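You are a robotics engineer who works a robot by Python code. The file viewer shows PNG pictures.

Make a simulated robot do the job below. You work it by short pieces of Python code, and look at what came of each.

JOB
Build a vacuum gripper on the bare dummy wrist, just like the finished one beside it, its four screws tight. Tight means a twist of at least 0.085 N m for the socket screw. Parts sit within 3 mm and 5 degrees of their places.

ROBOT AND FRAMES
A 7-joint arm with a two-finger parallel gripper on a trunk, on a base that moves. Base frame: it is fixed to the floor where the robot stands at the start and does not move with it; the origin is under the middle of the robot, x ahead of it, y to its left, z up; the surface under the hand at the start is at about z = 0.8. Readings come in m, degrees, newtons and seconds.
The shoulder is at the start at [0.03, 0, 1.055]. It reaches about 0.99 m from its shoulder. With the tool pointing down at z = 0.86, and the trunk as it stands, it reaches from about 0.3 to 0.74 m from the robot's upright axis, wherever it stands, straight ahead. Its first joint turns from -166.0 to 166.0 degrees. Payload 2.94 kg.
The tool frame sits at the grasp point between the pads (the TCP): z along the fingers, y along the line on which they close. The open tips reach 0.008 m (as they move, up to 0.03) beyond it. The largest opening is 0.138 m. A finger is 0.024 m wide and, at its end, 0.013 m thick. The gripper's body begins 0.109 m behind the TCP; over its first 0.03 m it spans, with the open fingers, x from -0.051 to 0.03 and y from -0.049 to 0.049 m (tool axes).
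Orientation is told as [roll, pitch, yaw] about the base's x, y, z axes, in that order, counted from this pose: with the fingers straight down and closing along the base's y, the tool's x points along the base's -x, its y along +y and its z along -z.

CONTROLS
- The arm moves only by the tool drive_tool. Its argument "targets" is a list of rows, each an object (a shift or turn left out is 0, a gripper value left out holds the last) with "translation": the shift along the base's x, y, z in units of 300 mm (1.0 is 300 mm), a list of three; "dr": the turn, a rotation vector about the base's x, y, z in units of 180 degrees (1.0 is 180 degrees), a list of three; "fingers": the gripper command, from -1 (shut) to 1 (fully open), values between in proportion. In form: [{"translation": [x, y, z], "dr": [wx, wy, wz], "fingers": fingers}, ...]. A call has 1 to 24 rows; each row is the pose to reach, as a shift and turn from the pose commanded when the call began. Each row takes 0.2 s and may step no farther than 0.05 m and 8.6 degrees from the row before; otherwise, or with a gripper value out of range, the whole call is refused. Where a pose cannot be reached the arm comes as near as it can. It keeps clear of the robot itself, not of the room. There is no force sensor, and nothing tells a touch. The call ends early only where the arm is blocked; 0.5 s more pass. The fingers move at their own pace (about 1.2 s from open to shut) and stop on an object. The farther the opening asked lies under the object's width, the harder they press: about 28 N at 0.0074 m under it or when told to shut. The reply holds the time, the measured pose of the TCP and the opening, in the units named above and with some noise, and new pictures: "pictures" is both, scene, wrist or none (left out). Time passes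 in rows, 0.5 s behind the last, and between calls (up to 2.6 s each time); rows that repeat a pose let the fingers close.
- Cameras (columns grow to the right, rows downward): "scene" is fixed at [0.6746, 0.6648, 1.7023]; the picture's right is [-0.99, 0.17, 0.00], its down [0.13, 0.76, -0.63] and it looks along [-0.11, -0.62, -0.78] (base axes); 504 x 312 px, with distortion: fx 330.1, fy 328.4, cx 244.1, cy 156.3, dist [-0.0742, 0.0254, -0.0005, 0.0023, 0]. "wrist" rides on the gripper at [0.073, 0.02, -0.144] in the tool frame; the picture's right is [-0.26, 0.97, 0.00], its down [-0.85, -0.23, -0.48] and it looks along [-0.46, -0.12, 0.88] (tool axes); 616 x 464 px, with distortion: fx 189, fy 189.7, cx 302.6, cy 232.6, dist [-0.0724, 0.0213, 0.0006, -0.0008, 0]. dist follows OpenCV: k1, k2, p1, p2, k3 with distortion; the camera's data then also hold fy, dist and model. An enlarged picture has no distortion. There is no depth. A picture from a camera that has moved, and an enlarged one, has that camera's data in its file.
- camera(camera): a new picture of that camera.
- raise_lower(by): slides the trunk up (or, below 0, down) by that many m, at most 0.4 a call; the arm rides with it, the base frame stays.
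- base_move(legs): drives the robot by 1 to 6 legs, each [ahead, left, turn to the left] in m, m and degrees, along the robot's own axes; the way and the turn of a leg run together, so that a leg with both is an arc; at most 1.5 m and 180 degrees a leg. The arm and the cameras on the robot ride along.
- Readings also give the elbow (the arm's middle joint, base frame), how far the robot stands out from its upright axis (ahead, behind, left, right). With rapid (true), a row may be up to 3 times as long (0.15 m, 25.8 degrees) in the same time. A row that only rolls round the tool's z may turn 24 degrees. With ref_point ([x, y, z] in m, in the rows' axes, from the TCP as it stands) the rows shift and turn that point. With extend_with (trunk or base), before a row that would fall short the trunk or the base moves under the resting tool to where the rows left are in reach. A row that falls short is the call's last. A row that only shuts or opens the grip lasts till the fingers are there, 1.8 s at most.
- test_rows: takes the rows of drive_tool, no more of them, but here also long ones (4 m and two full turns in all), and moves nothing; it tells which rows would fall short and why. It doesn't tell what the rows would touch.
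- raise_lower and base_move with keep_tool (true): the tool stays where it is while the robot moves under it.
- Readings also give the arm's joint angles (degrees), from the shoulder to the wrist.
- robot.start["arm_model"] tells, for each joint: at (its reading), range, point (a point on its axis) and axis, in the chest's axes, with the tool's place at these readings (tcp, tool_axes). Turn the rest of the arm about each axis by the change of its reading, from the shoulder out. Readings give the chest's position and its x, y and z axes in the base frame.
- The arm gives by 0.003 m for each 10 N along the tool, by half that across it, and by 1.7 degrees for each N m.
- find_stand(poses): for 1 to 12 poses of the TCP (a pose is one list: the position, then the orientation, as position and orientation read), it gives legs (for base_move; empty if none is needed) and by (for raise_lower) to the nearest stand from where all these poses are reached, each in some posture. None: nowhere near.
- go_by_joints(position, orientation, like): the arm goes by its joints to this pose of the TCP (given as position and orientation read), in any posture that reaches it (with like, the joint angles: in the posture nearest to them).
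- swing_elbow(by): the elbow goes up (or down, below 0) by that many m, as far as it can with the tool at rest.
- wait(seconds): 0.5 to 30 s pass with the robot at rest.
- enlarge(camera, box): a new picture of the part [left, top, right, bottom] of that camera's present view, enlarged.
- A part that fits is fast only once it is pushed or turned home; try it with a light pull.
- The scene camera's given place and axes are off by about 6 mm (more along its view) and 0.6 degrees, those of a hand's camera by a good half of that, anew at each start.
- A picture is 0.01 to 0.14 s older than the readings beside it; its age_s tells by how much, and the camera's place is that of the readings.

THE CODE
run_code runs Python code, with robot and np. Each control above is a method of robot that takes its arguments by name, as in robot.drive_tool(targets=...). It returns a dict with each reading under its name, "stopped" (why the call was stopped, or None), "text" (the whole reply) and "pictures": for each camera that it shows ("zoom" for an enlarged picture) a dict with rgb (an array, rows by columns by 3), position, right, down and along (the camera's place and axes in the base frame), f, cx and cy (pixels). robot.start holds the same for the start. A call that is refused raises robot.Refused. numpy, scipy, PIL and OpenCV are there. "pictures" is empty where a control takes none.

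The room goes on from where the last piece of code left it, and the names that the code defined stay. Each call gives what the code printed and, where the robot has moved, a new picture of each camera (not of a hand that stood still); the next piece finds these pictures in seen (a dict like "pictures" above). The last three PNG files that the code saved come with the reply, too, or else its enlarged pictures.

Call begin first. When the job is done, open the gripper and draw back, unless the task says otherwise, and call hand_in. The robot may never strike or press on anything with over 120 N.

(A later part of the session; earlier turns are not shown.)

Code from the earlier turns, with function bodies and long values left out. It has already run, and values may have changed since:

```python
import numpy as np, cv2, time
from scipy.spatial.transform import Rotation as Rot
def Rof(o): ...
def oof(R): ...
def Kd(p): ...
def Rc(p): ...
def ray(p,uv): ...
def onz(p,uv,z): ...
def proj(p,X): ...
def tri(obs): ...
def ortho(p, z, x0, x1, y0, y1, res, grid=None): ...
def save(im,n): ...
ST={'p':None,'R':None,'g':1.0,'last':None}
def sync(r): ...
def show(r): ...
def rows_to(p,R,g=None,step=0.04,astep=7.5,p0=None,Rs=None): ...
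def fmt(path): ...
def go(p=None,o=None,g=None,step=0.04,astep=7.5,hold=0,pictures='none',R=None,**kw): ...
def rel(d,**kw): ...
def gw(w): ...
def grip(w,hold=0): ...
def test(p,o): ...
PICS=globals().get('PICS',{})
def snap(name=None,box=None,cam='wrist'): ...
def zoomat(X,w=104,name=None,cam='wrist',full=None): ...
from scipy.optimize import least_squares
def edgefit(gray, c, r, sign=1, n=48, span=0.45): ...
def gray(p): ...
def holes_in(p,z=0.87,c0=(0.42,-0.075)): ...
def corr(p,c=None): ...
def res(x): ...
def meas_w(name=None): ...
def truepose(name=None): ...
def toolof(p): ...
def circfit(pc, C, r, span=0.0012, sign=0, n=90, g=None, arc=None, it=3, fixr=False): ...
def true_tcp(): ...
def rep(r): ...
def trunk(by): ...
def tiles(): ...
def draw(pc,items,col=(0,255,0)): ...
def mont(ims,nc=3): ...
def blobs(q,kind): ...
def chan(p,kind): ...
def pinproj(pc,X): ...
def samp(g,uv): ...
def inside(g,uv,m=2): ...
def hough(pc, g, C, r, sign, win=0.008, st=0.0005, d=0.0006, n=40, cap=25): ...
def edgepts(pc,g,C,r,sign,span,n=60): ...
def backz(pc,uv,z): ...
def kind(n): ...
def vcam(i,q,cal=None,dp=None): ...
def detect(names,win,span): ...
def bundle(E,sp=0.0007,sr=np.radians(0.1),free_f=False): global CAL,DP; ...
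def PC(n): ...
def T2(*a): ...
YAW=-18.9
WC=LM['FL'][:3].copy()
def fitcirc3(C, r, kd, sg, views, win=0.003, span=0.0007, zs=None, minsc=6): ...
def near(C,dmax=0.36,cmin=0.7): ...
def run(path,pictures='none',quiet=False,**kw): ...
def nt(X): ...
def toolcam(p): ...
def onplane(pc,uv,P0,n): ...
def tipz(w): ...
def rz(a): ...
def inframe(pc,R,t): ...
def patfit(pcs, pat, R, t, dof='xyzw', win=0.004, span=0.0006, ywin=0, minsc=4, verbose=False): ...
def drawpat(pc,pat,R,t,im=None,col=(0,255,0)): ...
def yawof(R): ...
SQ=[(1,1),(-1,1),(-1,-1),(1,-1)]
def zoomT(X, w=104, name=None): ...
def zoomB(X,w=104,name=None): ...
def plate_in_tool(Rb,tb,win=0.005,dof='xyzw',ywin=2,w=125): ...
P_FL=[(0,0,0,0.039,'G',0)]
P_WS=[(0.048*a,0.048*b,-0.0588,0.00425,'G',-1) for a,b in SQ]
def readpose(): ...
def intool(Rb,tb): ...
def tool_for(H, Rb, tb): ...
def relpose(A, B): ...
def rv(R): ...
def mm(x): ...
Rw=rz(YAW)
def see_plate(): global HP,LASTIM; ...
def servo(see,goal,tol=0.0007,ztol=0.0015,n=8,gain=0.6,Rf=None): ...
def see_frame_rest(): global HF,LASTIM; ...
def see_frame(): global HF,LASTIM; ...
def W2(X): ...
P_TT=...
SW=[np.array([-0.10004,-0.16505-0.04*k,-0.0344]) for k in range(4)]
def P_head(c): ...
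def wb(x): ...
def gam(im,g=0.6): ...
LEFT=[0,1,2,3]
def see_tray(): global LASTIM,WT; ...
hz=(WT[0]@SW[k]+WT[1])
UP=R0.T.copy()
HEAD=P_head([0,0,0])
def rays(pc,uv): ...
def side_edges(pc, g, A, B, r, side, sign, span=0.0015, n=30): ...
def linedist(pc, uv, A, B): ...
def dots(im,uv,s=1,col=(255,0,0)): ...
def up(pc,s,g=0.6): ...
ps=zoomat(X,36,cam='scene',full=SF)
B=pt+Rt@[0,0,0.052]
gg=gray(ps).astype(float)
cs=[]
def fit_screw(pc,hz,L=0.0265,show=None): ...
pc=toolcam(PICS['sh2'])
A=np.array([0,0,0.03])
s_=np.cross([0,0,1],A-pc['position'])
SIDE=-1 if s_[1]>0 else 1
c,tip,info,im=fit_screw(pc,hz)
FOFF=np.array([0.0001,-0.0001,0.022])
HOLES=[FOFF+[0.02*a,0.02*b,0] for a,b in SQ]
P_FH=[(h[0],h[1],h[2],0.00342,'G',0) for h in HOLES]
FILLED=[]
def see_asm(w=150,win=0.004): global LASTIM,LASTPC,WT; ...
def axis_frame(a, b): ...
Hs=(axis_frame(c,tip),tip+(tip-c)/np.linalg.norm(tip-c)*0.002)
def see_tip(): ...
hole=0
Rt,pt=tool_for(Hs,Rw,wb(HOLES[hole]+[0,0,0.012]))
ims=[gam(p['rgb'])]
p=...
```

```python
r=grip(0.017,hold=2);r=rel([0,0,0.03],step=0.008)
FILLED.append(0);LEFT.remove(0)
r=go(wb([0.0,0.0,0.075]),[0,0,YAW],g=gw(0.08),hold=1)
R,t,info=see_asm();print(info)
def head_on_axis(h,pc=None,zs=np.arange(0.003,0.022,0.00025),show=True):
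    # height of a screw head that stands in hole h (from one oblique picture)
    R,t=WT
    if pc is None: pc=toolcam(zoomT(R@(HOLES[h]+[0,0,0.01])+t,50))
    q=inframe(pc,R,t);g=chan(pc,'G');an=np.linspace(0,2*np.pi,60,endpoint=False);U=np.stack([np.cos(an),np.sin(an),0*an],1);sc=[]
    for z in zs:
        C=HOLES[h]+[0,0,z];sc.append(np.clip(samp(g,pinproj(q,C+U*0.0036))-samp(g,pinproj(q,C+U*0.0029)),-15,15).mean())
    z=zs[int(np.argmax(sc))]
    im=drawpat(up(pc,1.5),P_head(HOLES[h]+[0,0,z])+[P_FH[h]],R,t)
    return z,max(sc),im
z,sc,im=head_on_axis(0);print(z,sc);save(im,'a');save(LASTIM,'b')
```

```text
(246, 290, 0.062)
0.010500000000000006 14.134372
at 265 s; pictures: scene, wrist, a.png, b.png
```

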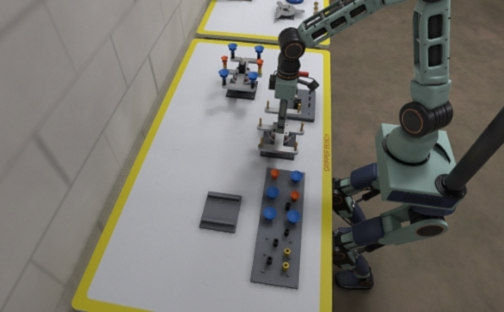

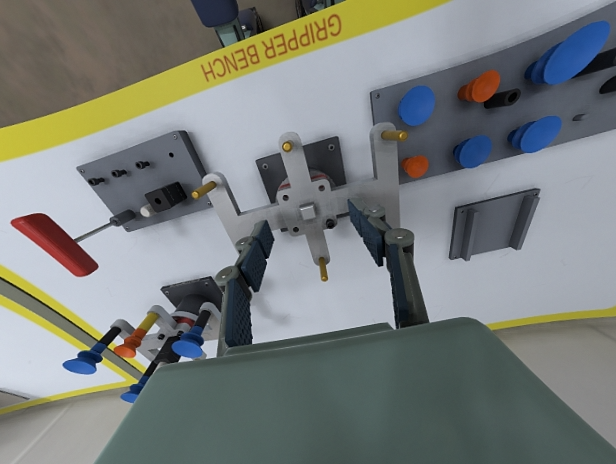

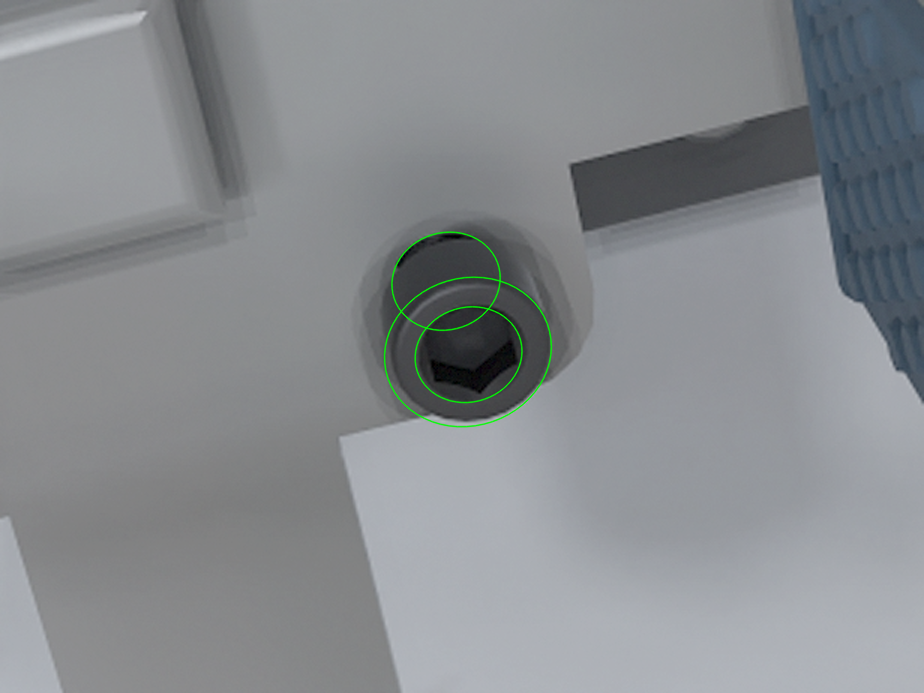

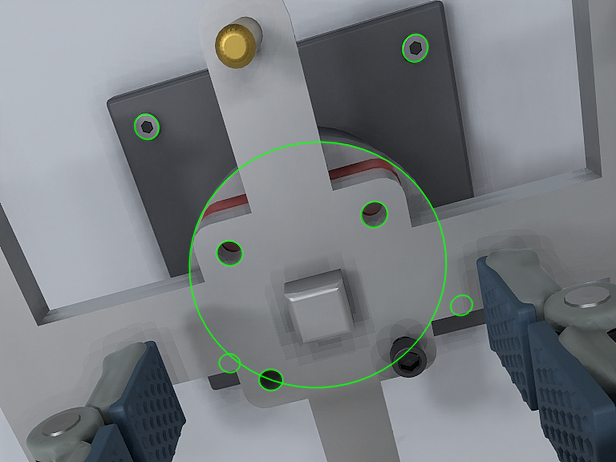

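```python
go(wb([0,-0.1,0.13]))
r=go(wb([-0.042,-0.22,0.12]),[0,0,YAW-90],g=gw(0.11),hold=1);show(r)
def loc_tray(w=230):
    R,t=intool(Rw,WC)
    c=np.array([-0.07,-0.22,-0.04]);p=zoomT(R@c+t,w);pc=toolcam(p)
    pat=P_TT+sum([P_head(SW[k])[:1] for k in LEFT],[]);pat=[(q[0]-c[0],q[1]-c[1],q[2]-c[2],*q[3:]) for q in pat]
    R,t2,info=patfit(pc,pat,R,t+R@c,win=0.004,span=0.0005);print('loc',info);return R,t2-R@c
def wview(X,w,loc,name=None):
    R,t=loc;return inframe(toolcam(zoomT(R@np.array(X)+t,w,name)),R,t)
KV=[]
l=loc_tray();KV.append(wview([-0.042,-0.28,0.03],150,l))
r=go(wb([-0.042,-0.28,0.12]),[0,0,YAW],hold=1)
l=loc_tray();KV.append(wview([-0.042,-0.28,0.03],150,l))
r=go(wb([-0.10,-0.29,0.11]),[0,0,YAW+60],hold=1);show(r)
l=loc_tray();KV.append(wview([-0.042,-0.28,0.03],150,l))
save(mont([gam(k['rgb'],0.8) for k in KV],2),'a')
for k in KV: print(k['position'])
```

```text
pos [ 0.3067 -0.2758  0.9901] ori [0.0, 0.3, -109.0] open 0.1101 q [65.1, 17.0, 35.8, 103.6, -10.8, 63.0, 64.2] stop None
loc (239, 254, 0.056)
loc (231, 268, 0.059)
pos [ 0.2315 -0.3234  0.98  ] ori [0.2, 0.0, 41.2] open 0.1101 q [98.3, 30.0, 68.3, 103.8, -30.1, 67.4, -80.9] stop None
loc (29, 49, 0.119)
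[-0.0287 -0.1449  0.2653]
[-0.1197 -0.2656  0.2663]
[-0.1511 -0.3525  0.2559]
at 274 s; pictures: scene, wrist, a.png
```

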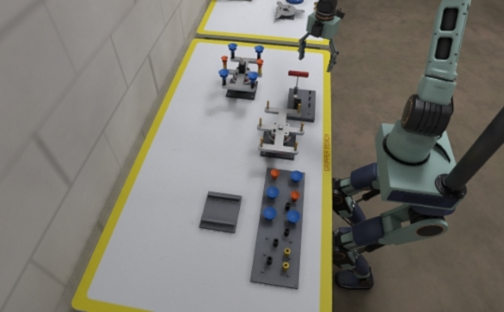

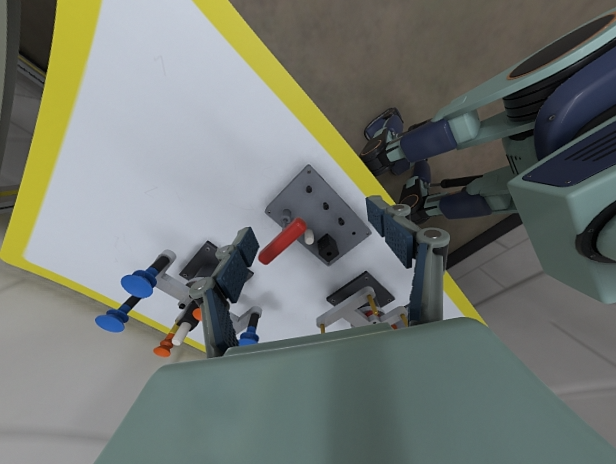

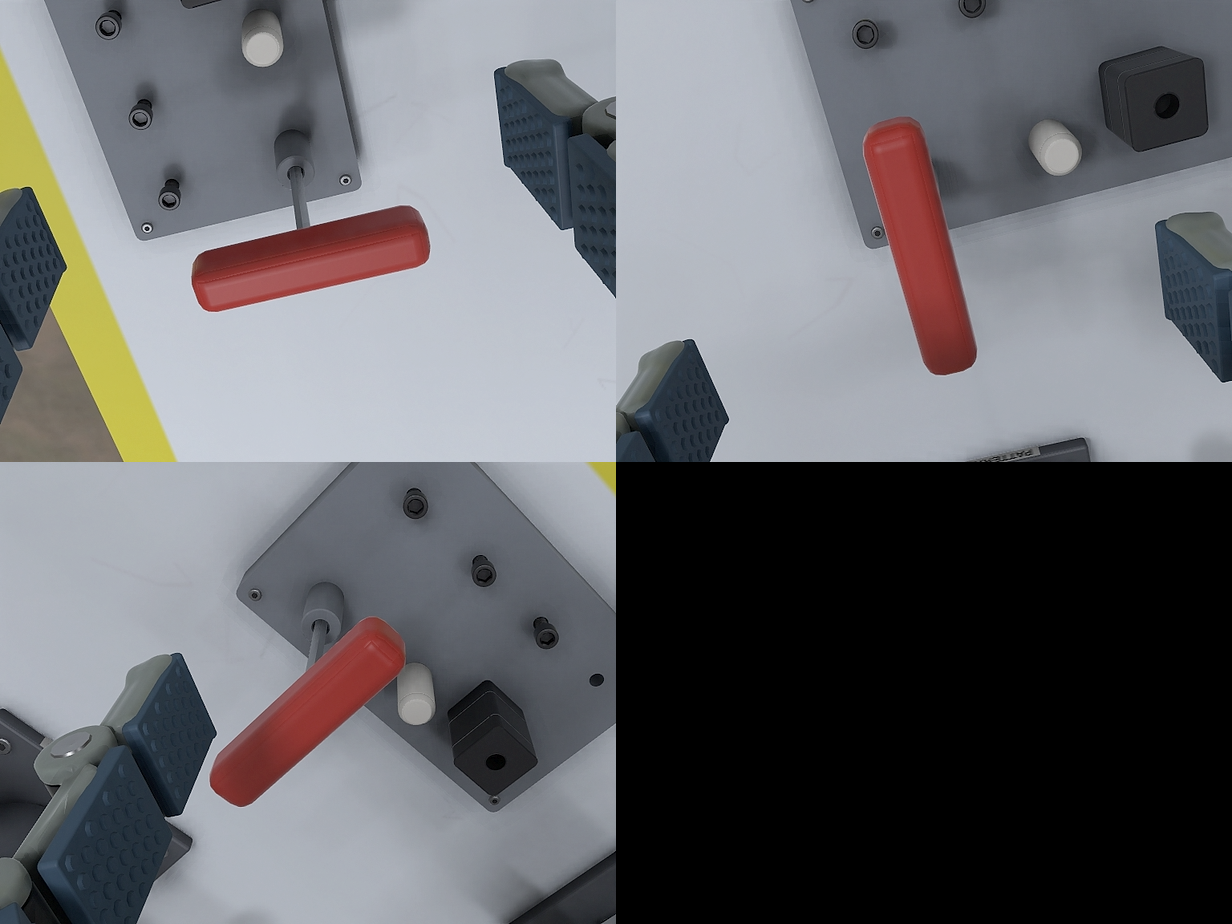

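```python
def contour_red(pc,near_uv):
    g=chan(pc,'R');m=(g>22).astype(np.uint8);n,lab=cv2.connectedComponents(m)
    u,v=np.round(near_uv).astype(int);k=lab[v,u]
    if k==0: return None
    cs,_=cv2.findContours((lab==k).astype(np.uint8),cv2.RETR_EXTERNAL,cv2.CHAIN_APPROX_NONE);c=max(cs,key=len)[:,0,:].astype(float)
    return c[inside(g,c,3)][::4]
def boxsil(pc,uv,c,R,h,rad):
    # least signed distance of each ray to a rounded box
    V=rays(pc,uv)@R;o=R.T@(pc['position']-c);t0=-(V@o);ts=t0[:,None]+np.linspace(-0.05,0.05,201)
    P=o+V[:,None,:]*ts[...,None];q=np.abs(P)-(h-rad)
    d=np.linalg.norm(np.maximum(q,0),axis=-1)+np.minimum(q.max(-1),0)-rad
    return d.min(1)
views=KV[:2]+[inframe(PC(n),Rw,WC) for n in ['t2','V6_3','V14_3','V14_0']]
D=[]
for pc in views:
    uv0=pinproj(pc,np.array([-0.042,-0.28,0.045]))
    if not inside(pc['rgb'],uv0,5): print('out');continue
    c=contour_red(pc,uv0)
    if c is not None: D.append((pc,c))
print(len(D))
def f(x): return np.concatenate([boxsil(pc,uv,x[:3],Rot.from_rotvec(x[3:6]).as_matrix(),x[6:9],x[9]) for pc,uv in D])*1e3
s=least_squares(f,[-0.042,-0.28,0.045,0,0,0,0.04,0.008,0.01,0.004],loss='cauchy',f_scale=0.2,x_scale=[1e-3]*3+[0.02]*3+[1e-3]*4)
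print(mm(s.x[:3]),np.degrees(s.x[3:6]),mm(s.x[6:]),np.median(np.abs(s.fun)))
```

```text
out
5
[ -42.13 -280.05   47.54] [ 0.1942  0.0171 -0.0718] [39.57  8.64  9.95  6.  ] 0.1844781443308954
at 274 s; pictures: none, as the robot has not moved
```

```python
KEYC=np.array([-0.0421,-0.28005,0.0475])
def P_head(c): return [(c[0],c[1],c[2],0.00323,'G',1)]
def see_tray():
    global LASTIM,WT
    R,t=intool(Rw,WC)
    p=zoomT(R@[-0.10,-0.22,-0.04]+t,225);pc=toolcam(p)
    pat=P_TT+sum([P_head(SW[k]) for k in LEFT],[])+[(SW[k][0],SW[k][1],-0.0495,0.0033,'G',1) for k in range(4) if k not in LEFT]
    c=np.array([-0.10,-0.22,-0.04]);pat=[(q[0]-c[0],q[1]-c[1],q[2]-c[2],*q[3:]) for q in pat]
    R,t2,info=patfit(pc,pat,R,t+R@c,win=0.004,span=0.0005);LASTIM=gam(drawpat(pc,pat,R,t2));t=t2-R@c
    WT=(R,t);tr=-R.T@t;print('tcp in wrist frame',mm(tr),info);return R.T,tr
def approach_screw(k,off=0):
    go(wb([-0.11,SW[k][1],0.11]),[0,0,YAW],g=gw(0.022))
    go(wb(SW[k]+[off,0,0.038]),step=0.02,hold=1)
    a=servo(see_tray,SW[k]+[off,0,0.036],tol=0.0015,ztol=0.003)
    b=servo(see_tray,SW[k]+[off,0,0.0222],tol=0.0006,ztol=0.001,n=10);print(a,b)
def take_screw(k):
    global hz,Hs
    r=go(g=-1,hold=2);print('opening',r['opening'])
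    see_tray();hz=(WT[0]@SW[k]+WT[1]);print('head in tool',mm(hz))
    r=rel([0,0,0.04],step=0.005,hold=1);LEFT.remove(k)
    rel(Rw@[-0.004,0,0.07],step=0.02)
    r=go(wb([-0.10,-0.11,0.11]),hold=1);print('opening',r['opening'])
    pc=toolcam(zoomT(hz*[1,0,1]+[0,0,0.014],44))
    c,tip,info,im=fit_screw(pc,hz*[1,0,1],L=0.026);print(mm(c),mm(tip),info)
    Hs=(axis_frame(c,tip),tip+(tip-c)/np.linalg.norm(tip-c)*0.002)
    return im
HEAD=P_head([0,0,0])
approach_screw(1);save(LASTIM,'a')
Rt,pt=readpose();ps=zoomat(pt+[0,0,0.04],70,cam='scene');save(cv2.resize(gam(ps['rgb'],0.7),None,fx=2,fy=2,interpolation=cv2.INTER_CUBIC),'b')
im=take_screw(1);save(im[100:800,300:950],'c')
```

```text
tcp in wrist frame [-100.58 -206.92    2.57] (213, 260, 0.061)
tcp in wrist frame [ -99.54 -205.68    1.59] (198, 259, 0.073)
tcp in wrist frame [ -99.54 -205.68    1.61] (207, 269, 0.078)
tcp in wrist frame [-100.32 -204.11  -11.65] (181, 254, 0.084)
tcp in wrist frame [-100.04 -205.83  -11.01] (185, 256, 0.09)
tcp in wrist frame [ -99.62 -204.52  -11.85] (174, 260, 0.096)
tcp in wrist frame [ -99.69 -204.55  -11.73] (171, 254, 0.09)
tcp in wrist frame [-100.57 -205.7   -11.75] (148, 232, 0.083)
tcp in wrist frame [ -99.54 -204.55  -11.63] (165, 251, 0.081)
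tcp in wrist frame [-100.77 -204.77  -12.81] (160, 235, 0.095)
tcp in wrist frame [ -99.46 -205.81  -11.47] (163, 240, 0.08)
tcp in wrist frame [ -99.54 -204.37  -12.95] (163, 247, 0.097)
True False
opening 0.0102
tcp in wrist frame [ -99.45 -204.35  -13.3 ] (169, 237, 0.068)
head in tool [ 0.56 -0.67 21.1 ]
opening 0.0102
[ 0.04  0.23 21.1 ] [-0.19 -0.6  53.1 ] (30, 20, 0.017)
at 289 s; pictures: scene, wrist, a.png, b.png, c.png
```

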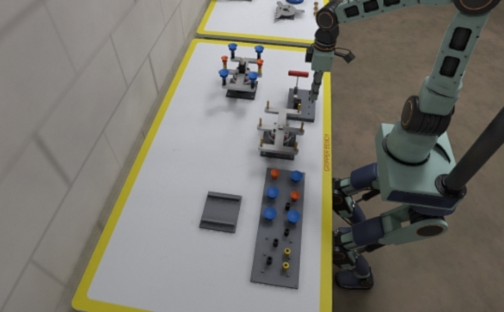

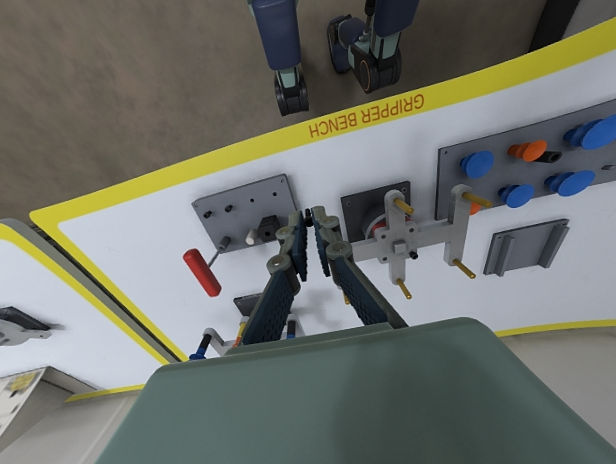

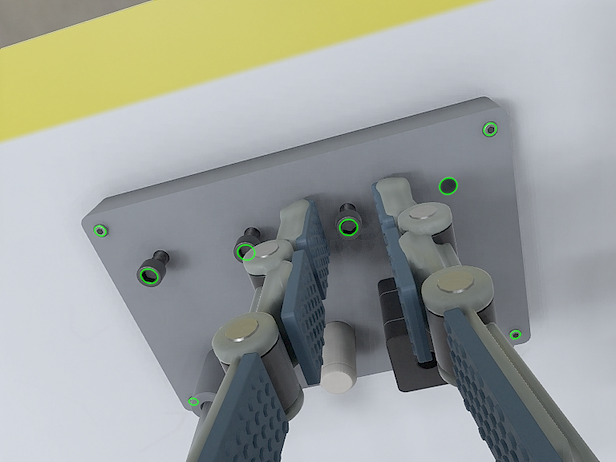

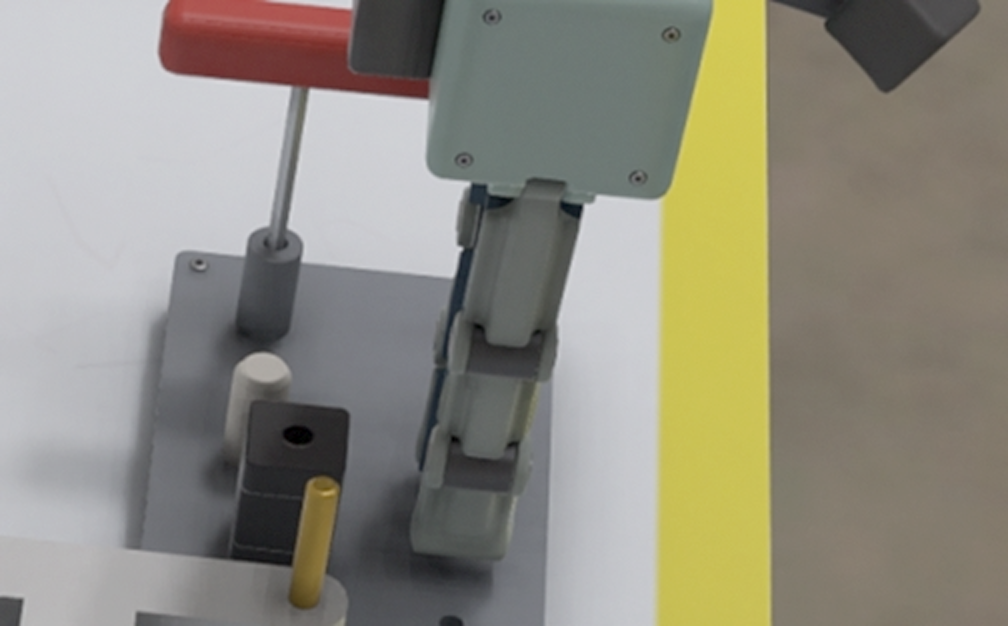

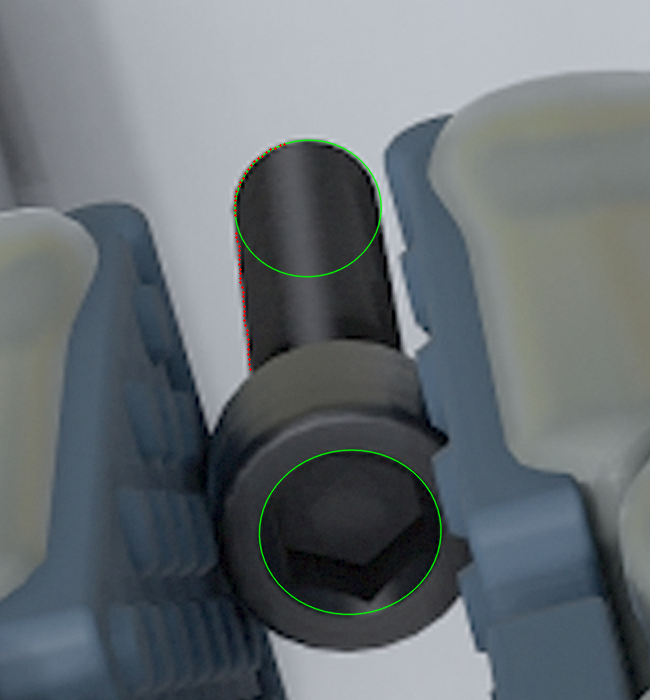

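```python
def put_screw(h):
    global hole
    hole=h
    Rt,pt=tool_for(Hs,Rw,wb(HOLES[h]+[0,0,0.010]))
    go([ST['p'][0],ST['p'][1],pt[2]+0.05]);go(pt+[0,0,0.05],R=Rt);r=go(pt,step=0.015,hold=1)
    ok=servo(see_tip,HOLES[h]+[0,0,0.003],tol=0.0008,ztol=0.0012,gain=0.5)
    ims=[gam(zoomT([0,0,0.045],50)['rgb'])]
    if not ok: print('not aligned');return ims,False
    for i in range(4):
        r=rel([0,0,-(0.007 if i==0 else 0.006)],step=0.003,hold=1);Rr,tr=see_tip();lag=np.array(r['position'])-ST['p'];print('  lag',mm(lag))
        e=tr-HOLES[h];ims.append(gam(zoomT([0,0,0.045],50)['rgb']))
        if np.hypot(*e[:2])>0.0018 or lag[2]>0.003: return ims,False
        if e[2]<-0.0125: break
    return ims,True
ims,ok=put_screw(3);print(ok);save(mont(ims[:1]+ims[-1:],2),'a')
```

```text
tip [ 0.    0.48 10.27] [0.1 0.2 0. ] (231, 319, 0.088)
tip [ 0.21 -1.36  3.44] [0.1 0.2 0.1] (238, 304, 0.083)
tip [-0.07 -0.01  3.02] [0.1 0.2 0.1] (229, 305, 0.085)
tip [ 0.24 -0.37 -4.13] [0.1 0.2 0.1] (206, 285, 0.083)
  lag [-0.12 -0.19  1.19]
tip [ -0.57  -0.44 -11.06] [0.1 0.2 0. ] (212, 267, 0.076)
  lag [ 0.68  0.71 -0.11]
tip [ -0.57  -0.65 -16.16] [ 0.1  0.2 -0. ] (204, 272, 0.075)
  lag [-0.62 -1.29  0.99]
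True
at 296 s; pictures: scene, wrist, a.png
```

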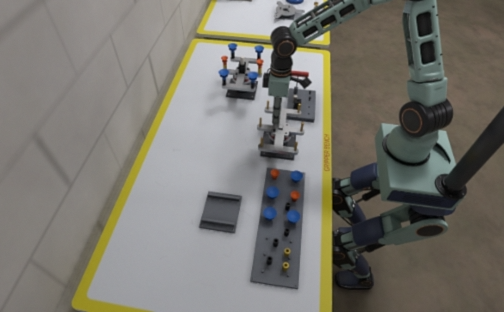

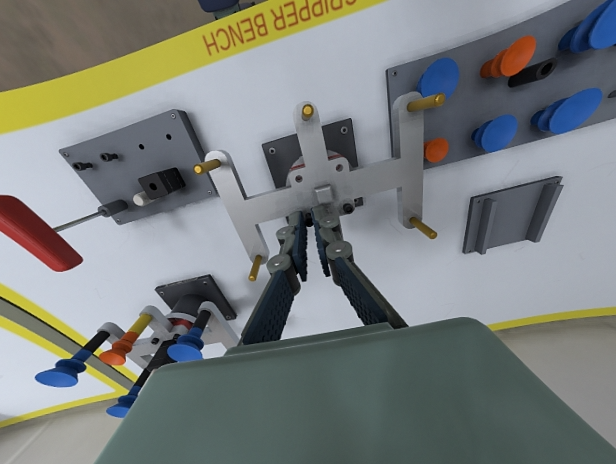

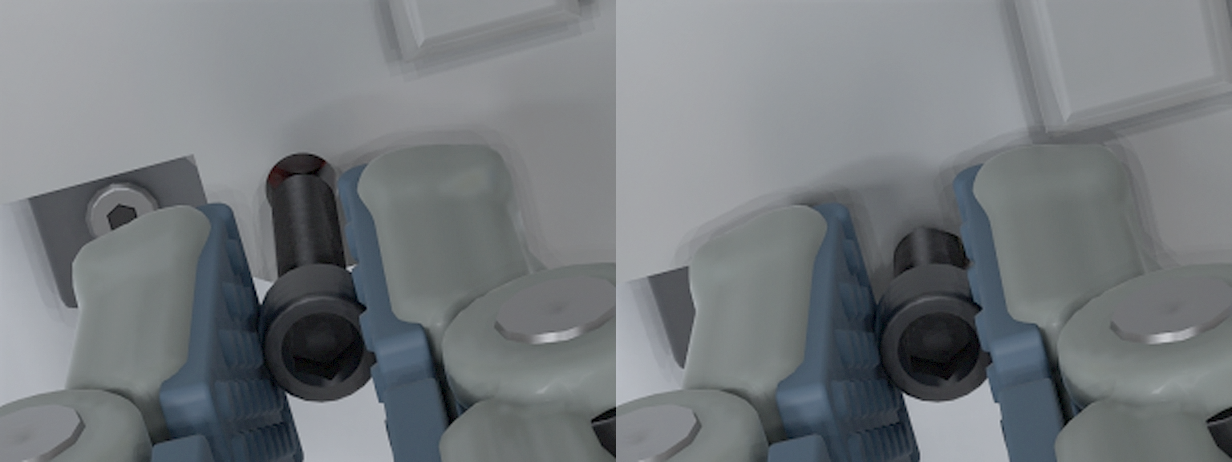

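```python
def drop_screw(h):
    r=grip(0.017,hold=2);r=rel([0,0,0.03],step=0.008);FILLED.append(h)
    go([ST['p'][0],ST['p'][1],WC[2]+0.115],[0,0,YAW],g=gw(0.022),hold=1)
    R,t,info=see_asm();z,sc,im=head_on_axis(h);print('head height',mm(z),sc,info);return im
im=drop_screw(3);save(im,'a')
def approach_screw(k,off=0):
    go(wb([-0.11,SW[k][1],0.115]),[0,0,YAW],g=gw(0.022))
    go(wb(SW[k]+[off-0.002,0,0.10]),step=0.02)
    go(wb(SW[k]+[off-0.001,0,0.038]),step=0.015,hold=1)
    a=servo(see_tray,SW[k]+[off,0,0.036],tol=0.0015,ztol=0.003)
    b=servo(see_tray,SW[k]+[off,0,0.0222],tol=0.0009,ztol=0.0012,n=10,gain=0.4);print(a,b)
approach_screw(2,-0.002);save(LASTIM,'b')
im=take_screw(2);save(im[100:800,300:950],'c')
```

```text
head height 10.5 14.703863 (190, 295, 0.099)
tcp in wrist frame [-102.82 -246.1     3.41] (233, 268, 0.041)
tcp in wrist frame [-102.82 -246.1     3.41] (231, 267, 0.041)
tcp in wrist frame [-102.   -244.94  -11.3 ] (217, 259, 0.06)
True True
opening 0.0099
tcp in wrist frame [-101.74 -245.22  -11.49] (211, 263, 0.062)
head in tool [-1.74  0.09 22.9 ]
opening 0.0099
[-2.09  0.12 22.9 ] [-2.62  0.17 54.9 ] (30, 21, 0.023)
at 310 s; pictures: scene, wrist, a.png, b.png, c.png
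```

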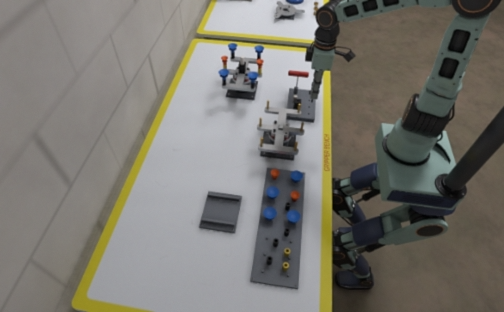

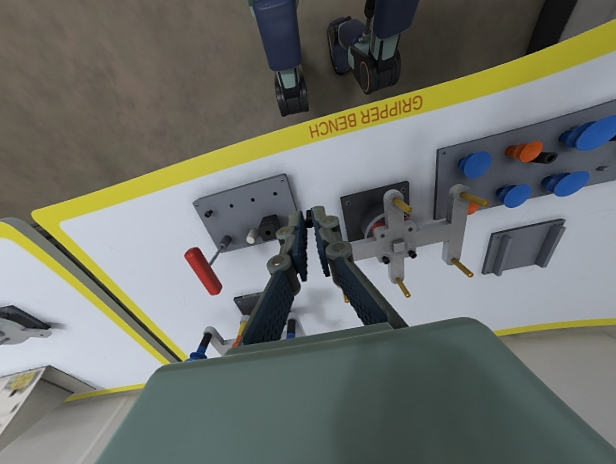

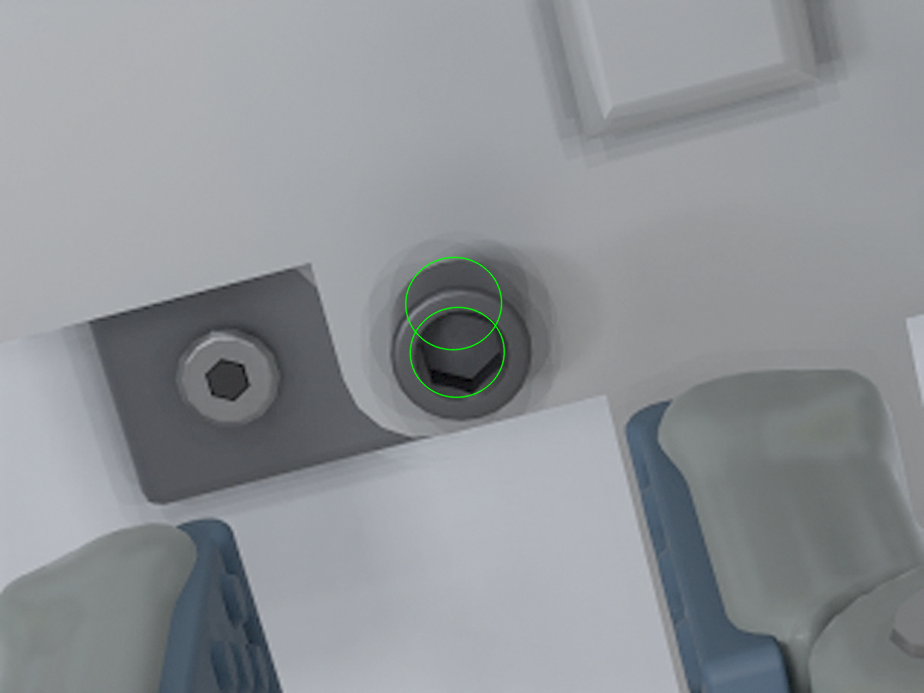

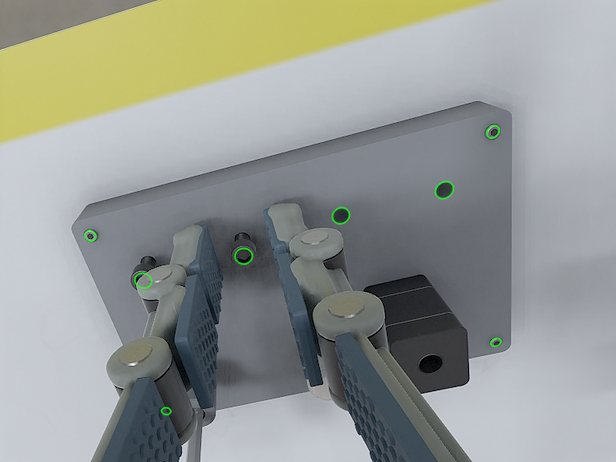

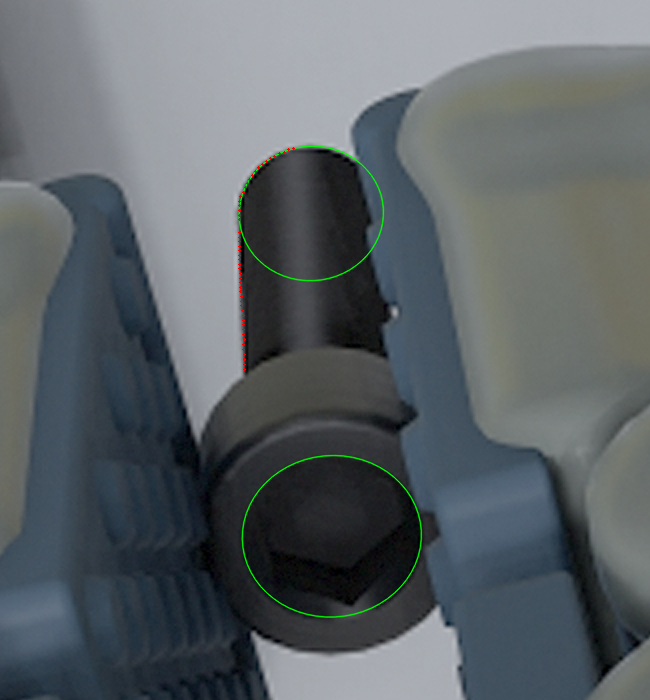

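```python
ims,ok=put_screw(1);print(ok);save(mont(ims[:1]+ims[-1:],2),'a');save(LASTIM,'b')
```

```text
tip [ 0.52 -1.76 11.08] [0.3 0.2 0. ] (172, 208, 0.05)
tip [ 0.48 -0.09  2.23] [ 0.2  0.2 -0.1] (173, 217, 0.061)
tip [ 0.2   0.2  -4.59] [0.3 0.2 0. ] (172, 218, 0.06)
  lag [-0.07 -1.68  1.14]
tip [  0.22   0.88 -11.21] [ 0.2  0.2 -0. ] (166, 204, 0.062)
  lag [-0.07 -0.58  1.04]
tip [ -0.14   0.66 -17.18] [ 0.2  0.1 -0. ] (159, 208, 0.062)
  lag [-0.67 -1.48  0.64]
True
at 317 s; pictures: scene, wrist, a.png, b.png
```

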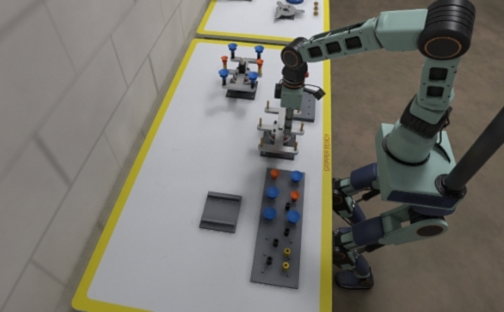

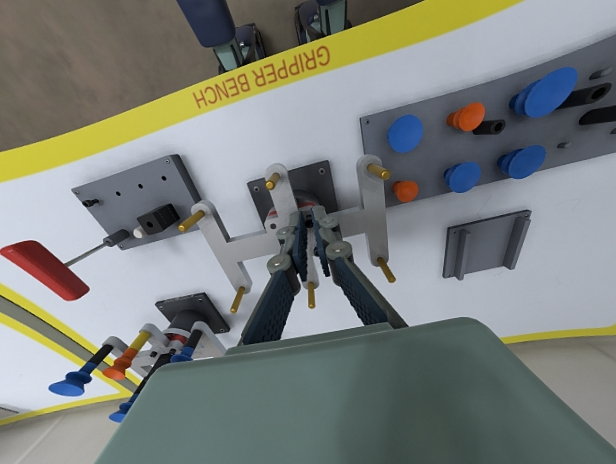

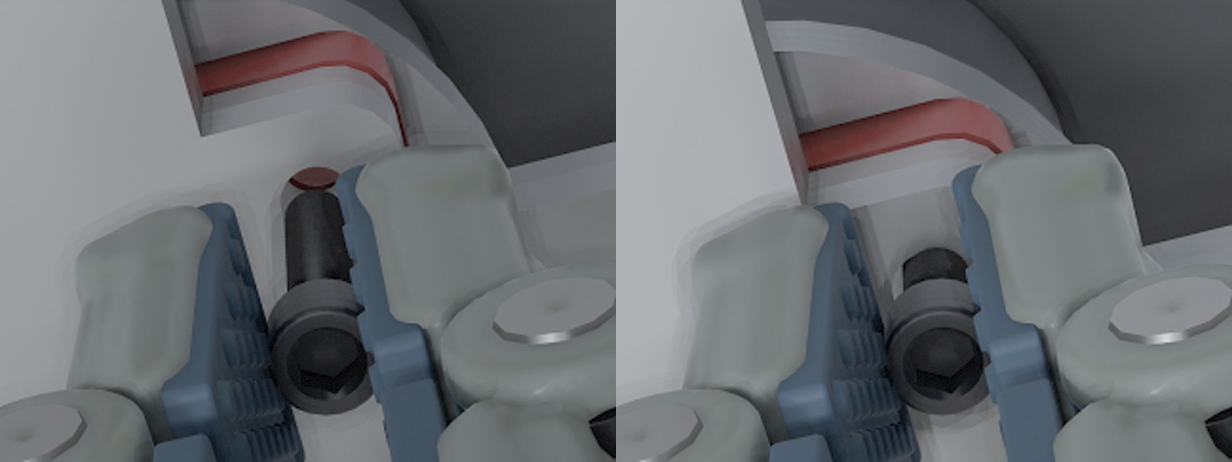

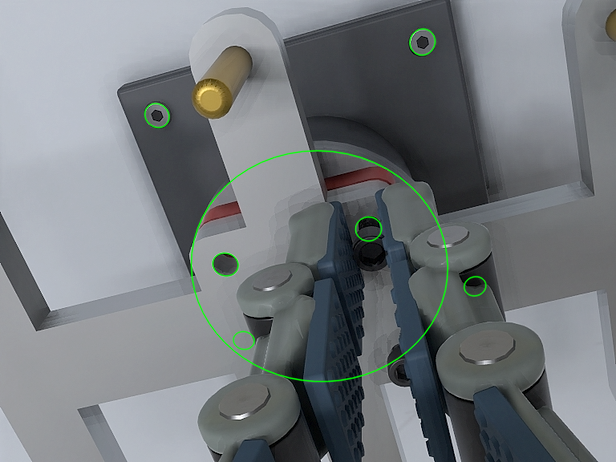

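```python
im=drop_screw(1);save(im,'a')
approach_screw(3,-0.003);save(LASTIM,'b')
im=take_screw(3);save(im[100:800,300:950],'c');show(ST['last'])
```

```text
head height 9.75 14.621356 (134, 160, 0.041)
STOPPED/SHORT: None ['out of reach, approached as far as the arm can: row 8 (row 8: joint 1 at its end (1 is at the shoulder); short by 0.017 m and 0.0 degrees)']
Traceback (most recent call last):
  File "code71", line 2, in <module>
    approach_screw(3,-0.003);save(LASTIM,'b')
    ~~~~~~~~~~~~~~^^^^^^^^^^
  File "code69", line 8, in approach_screw
    go(wb([-0.11,SW[k][1],0.115]),[0,0,YAW],g=gw(0.022))
    ~~^^^^^^^^^^^^^^^^^^^^^^^^^^^^^^^^^^^^^^^^^^^^^^^^^^
RuntimeError: move ended early
at 322 s; pictures: scene, wrist, a.png
```

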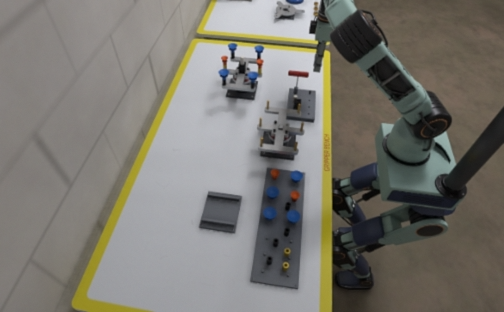

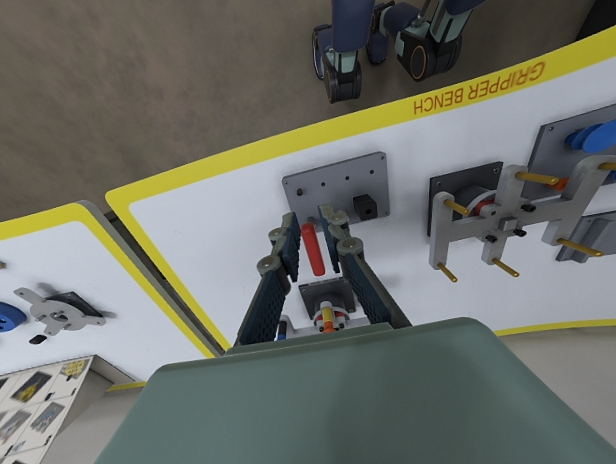

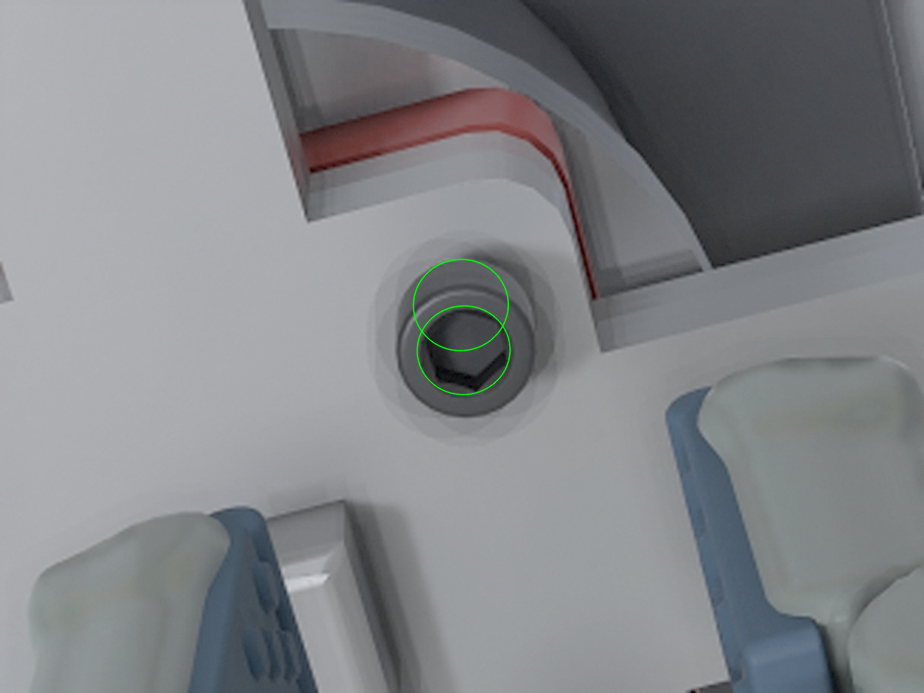

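```python
print(ST['last']['text'])
r=robot.swing_elbow(by=0.3);print(r['text']);sync(r)
```

```text
clock: 322.0
position: [0.2324, -0.3038, 0.9833]
orientation: [-0.3, -0.1, -18.7]
opening: 0.0223
joint angles: [163.9, -47.6, 88.6, 107.4, 48.8, 79.2, -88.3]
elbow: [0.3116, 0.037, 1.2984]
out of reach, approached as far as the arm can: row 8 (row 8: joint 1 at its end (1 is at the shoulder); short by 0.017 m and 0.0 degrees)
joints allow a turn about the tool's z of: [260.0, -90.0]
trunk travel left (down, up): [-0.275, 0.179]
robot x, y, heading: [0.0141, 0.0951, -19.1]
stands out: [0.386, 0.283, 0.283, 0.354]
chest position: [0.0176, 0.0964, 1.0544]
chest axes: [[0.9435, -0.3312, 0.0], [0.3312, 0.9435, 0.0], [0.0, 0.0, 1.0]]
clock: 322.6
position: [0.2326, -0.3033, 0.9833]
orientation: [-0.2, -0.1, -18.7]
opening: 0.0223
joint angles: [163.9, -43.6, 91.7, 107.3, 45.2, 76.3, -85.4]
elbow: [0.2943, 0.0387, 1.3145]
out of reach, approached as far as the arm can: row 1
trunk travel left (down, up): [-0.275, 0.179]
robot x, y, heading: [0.0141, 0.0951, -19.1]
stands out: [0.385, 0.283, 0.283, 0.354]
chest position: [0.0174, 0.0964, 1.054]
chest axes: [[0.9435, -0.3312, 0.0002], [0.3312, 0.9435, 0.0], [-0.0002, 0.0, 1.0]]
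at 323 s; pictures: scene, wrist
```

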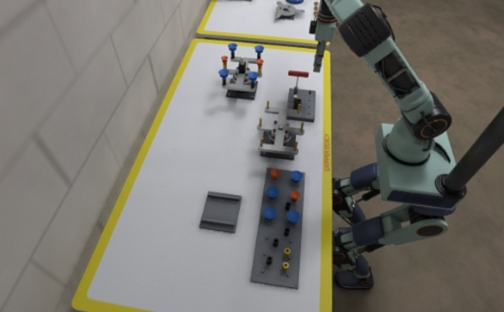

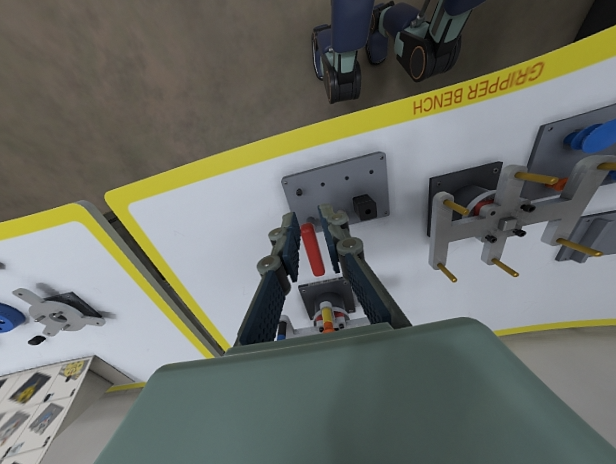

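```python
def reposture(p=None,yaw=None):
    p=ST['p'].copy() if p is None else np.array(p);o=oof(ST['R']) if yaw is None else np.array([0,0,yaw])
    bx,by,hd=ST['last']['robot x, y, heading'];az=np.degrees(np.arctan2(p[1]-by,p[0]-bx))-hd
    j7=((az-(o[2]-hd))+180)%360-180
    r=robot.go_by_joints(position=[float(x) for x in p],orientation=[float(x) for x in o],like=[float(-az),10.,0.,95.,0.,75.,float(j7)])
    ST['last']=r;ST['p']=p;ST['R']=Rof(o);show(r);return r
go([0.30,-0.22,1.08]);r=go([0.40,-0.10,1.17],[0,0,YAW]);show(r)
r=reposture();print(r['text'])
```

```text
pos [ 0.4006 -0.1021  1.1722] ori [-0.2, 0.3, -18.9] open 0.0223 q [123.8, -39.8, 72.1, 87.7, 38.4, 103.2, -46.7] stop None
pos [ 0.3985 -0.0996  1.1715] ori [-0.1, -0.2, -18.9] open 0.0223 q [17.6, 2.4, 9.6, 88.3, -0.4, 89.2, -8.4] stop None
clock: 329.7
position: [0.3985, -0.0996, 1.1715]
orientation: [-0.1, -0.2, -18.9]
opening: 0.0223
joint angles: [17.6, 2.4, 9.6, 88.3, -0.4, 89.2, -8.4]
elbow: [0.0872, 0.0615, 1.4126]
trunk travel left (down, up): [-0.275, 0.179]
robot x, y, heading: [0.0141, 0.0951, -19.1]
stands out: [0.477, 0.283, 0.283, 0.283]
chest position: [0.0176, 0.0965, 1.0537]
chest axes: [[0.9436, -0.3312, 0.0001], [0.3312, 0.9436, 0.0], [-0.0001, 0.0001, 1.0]]
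at 330 s; pictures: scene, wrist
```

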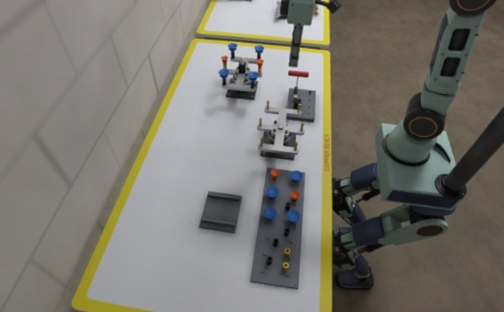

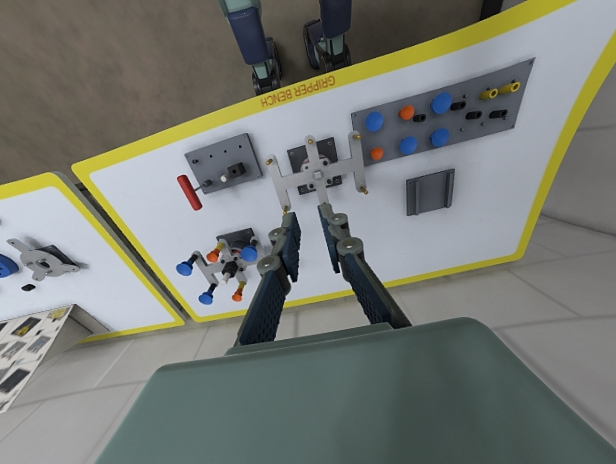

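```python
approach_screw(3,-0.003);save(LASTIM,'b')
im=take_screw(3);save(im[100:800,300:950],'c');show(ST['last'])
```

```text
tcp in wrist frame [-104.22 -285.19    2.88] (238, 288, 0.056)
tcp in wrist frame [-104.22 -285.19    2.87] (238, 289, 0.055)
tcp in wrist frame [-103.05 -284.94  -12.02] (219, 284, 0.05)
True True
opening 0.0101
tcp in wrist frame [-103.   -284.97  -11.95] (210, 260, 0.04)
head in tool [-2.92 -0.04 22.45]
opening 0.0101
[-3.53  0.07 22.45] [-3.16 -0.03 54.45] (30, 20, 0.018)
pos [ 0.2887 -0.1542  0.9802] ori [-0.1, -0.1, -18.9] open 0.0101 q [24.9, -0.9, -0.7, 123.9, 0.1, 56.9, -26.0] stop None
at 341 s; pictures: scene, wrist, b.png, c.png
```

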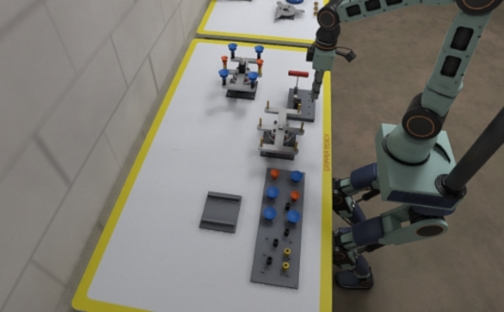

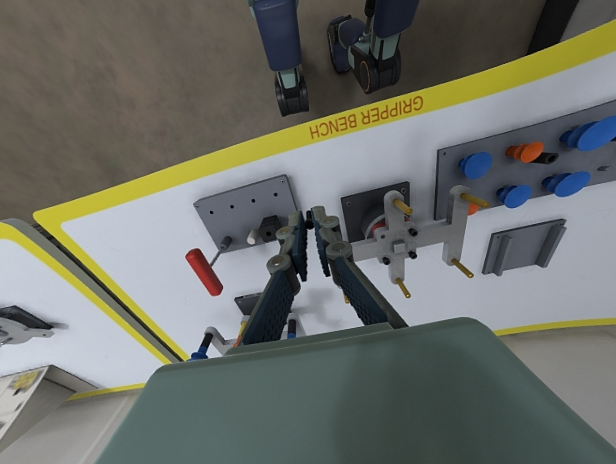

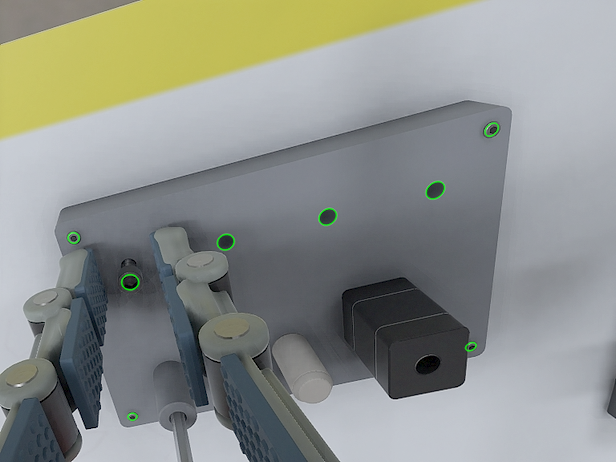

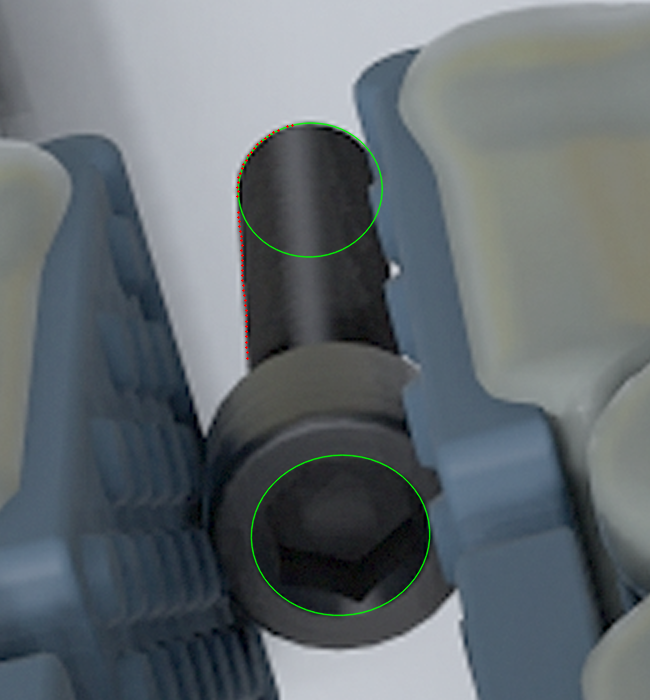

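```python
ims,ok=put_screw(2);print(ok);save(mont(ims[:1]+ims[-1:],2),'a')
```

```text
tip [-0.25 -1.59  9.38] [ 0.  -0.2 -0.1] (144, 171, 0.061)
tip [0.84 0.44 3.66] [ 0.  -0.2 -0.1] (146, 169, 0.059)
tip [0.07 1.02 3.61] [ 0.  -0.2 -0.1] (121, 156, 0.064)
tip [0.25 0.21 2.92] [ 0.  -0.2 -0.1] (143, 169, 0.059)
tip [ 0.75 -0.43 -3.75] [ 0.  -0.1 -0.1] (124, 155, 0.062)
  lag [ 0.57 -0.7   0.5 ]
tip [  1.67   0.83 -10.18] [ 0.  -0.2 -0.1] (138, 154, 0.06)
  lag [ 1.37  1.4  -0.3 ]
False
at 348 s; pictures: scene, wrist, a.png
```

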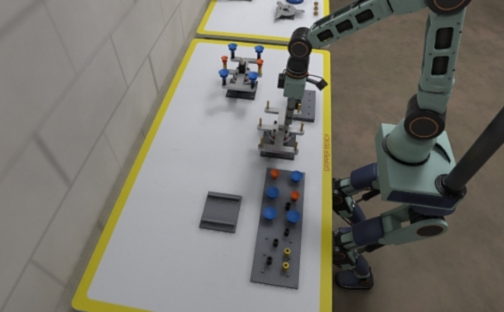

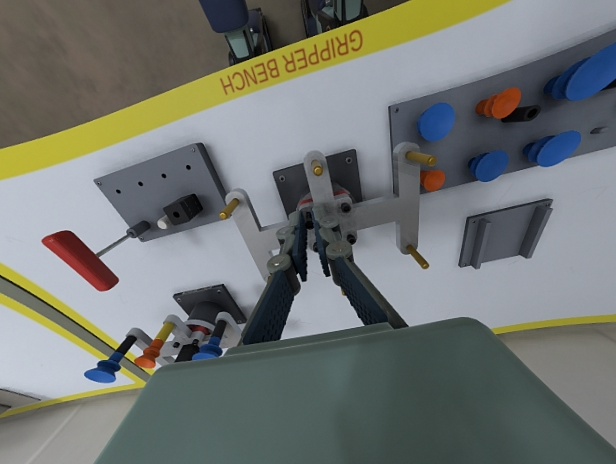

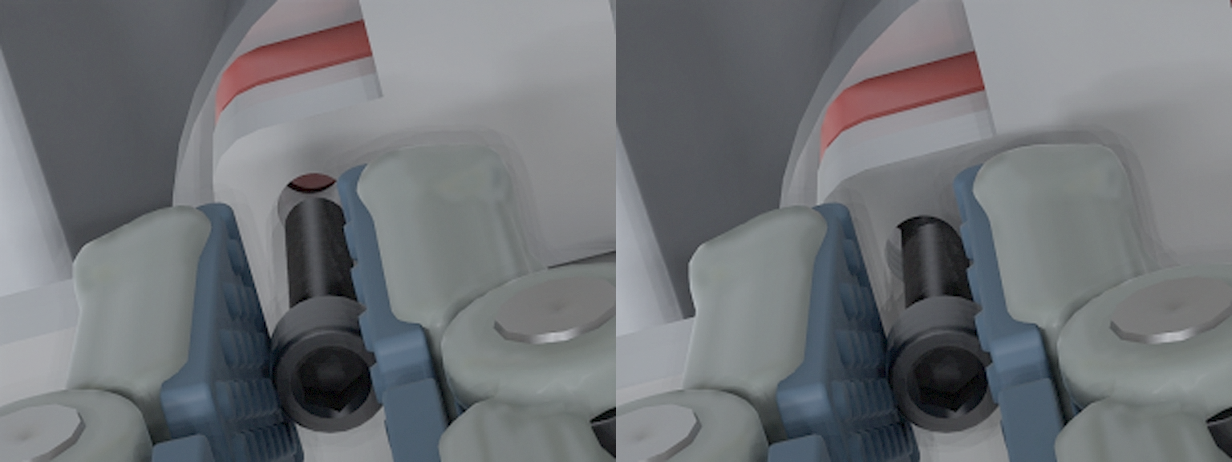

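```python
r=rel(Rw@[-0.0009,-0.0004,-0.0055],step=0.003,hold=1);see_tip();print(mm(np.array(r['position'])-ST['p']))
save(gam(zoomT([0,0,0.045],50)['rgb']),'a')
```

```text
tip [  0.17   0.59 -15.5 ] [ 0.  -0.2 -0.1] (113, 145, 0.061)
[1.35 0.48 0.2 ]
at 348 s; pictures: scene, wrist, a.png
```

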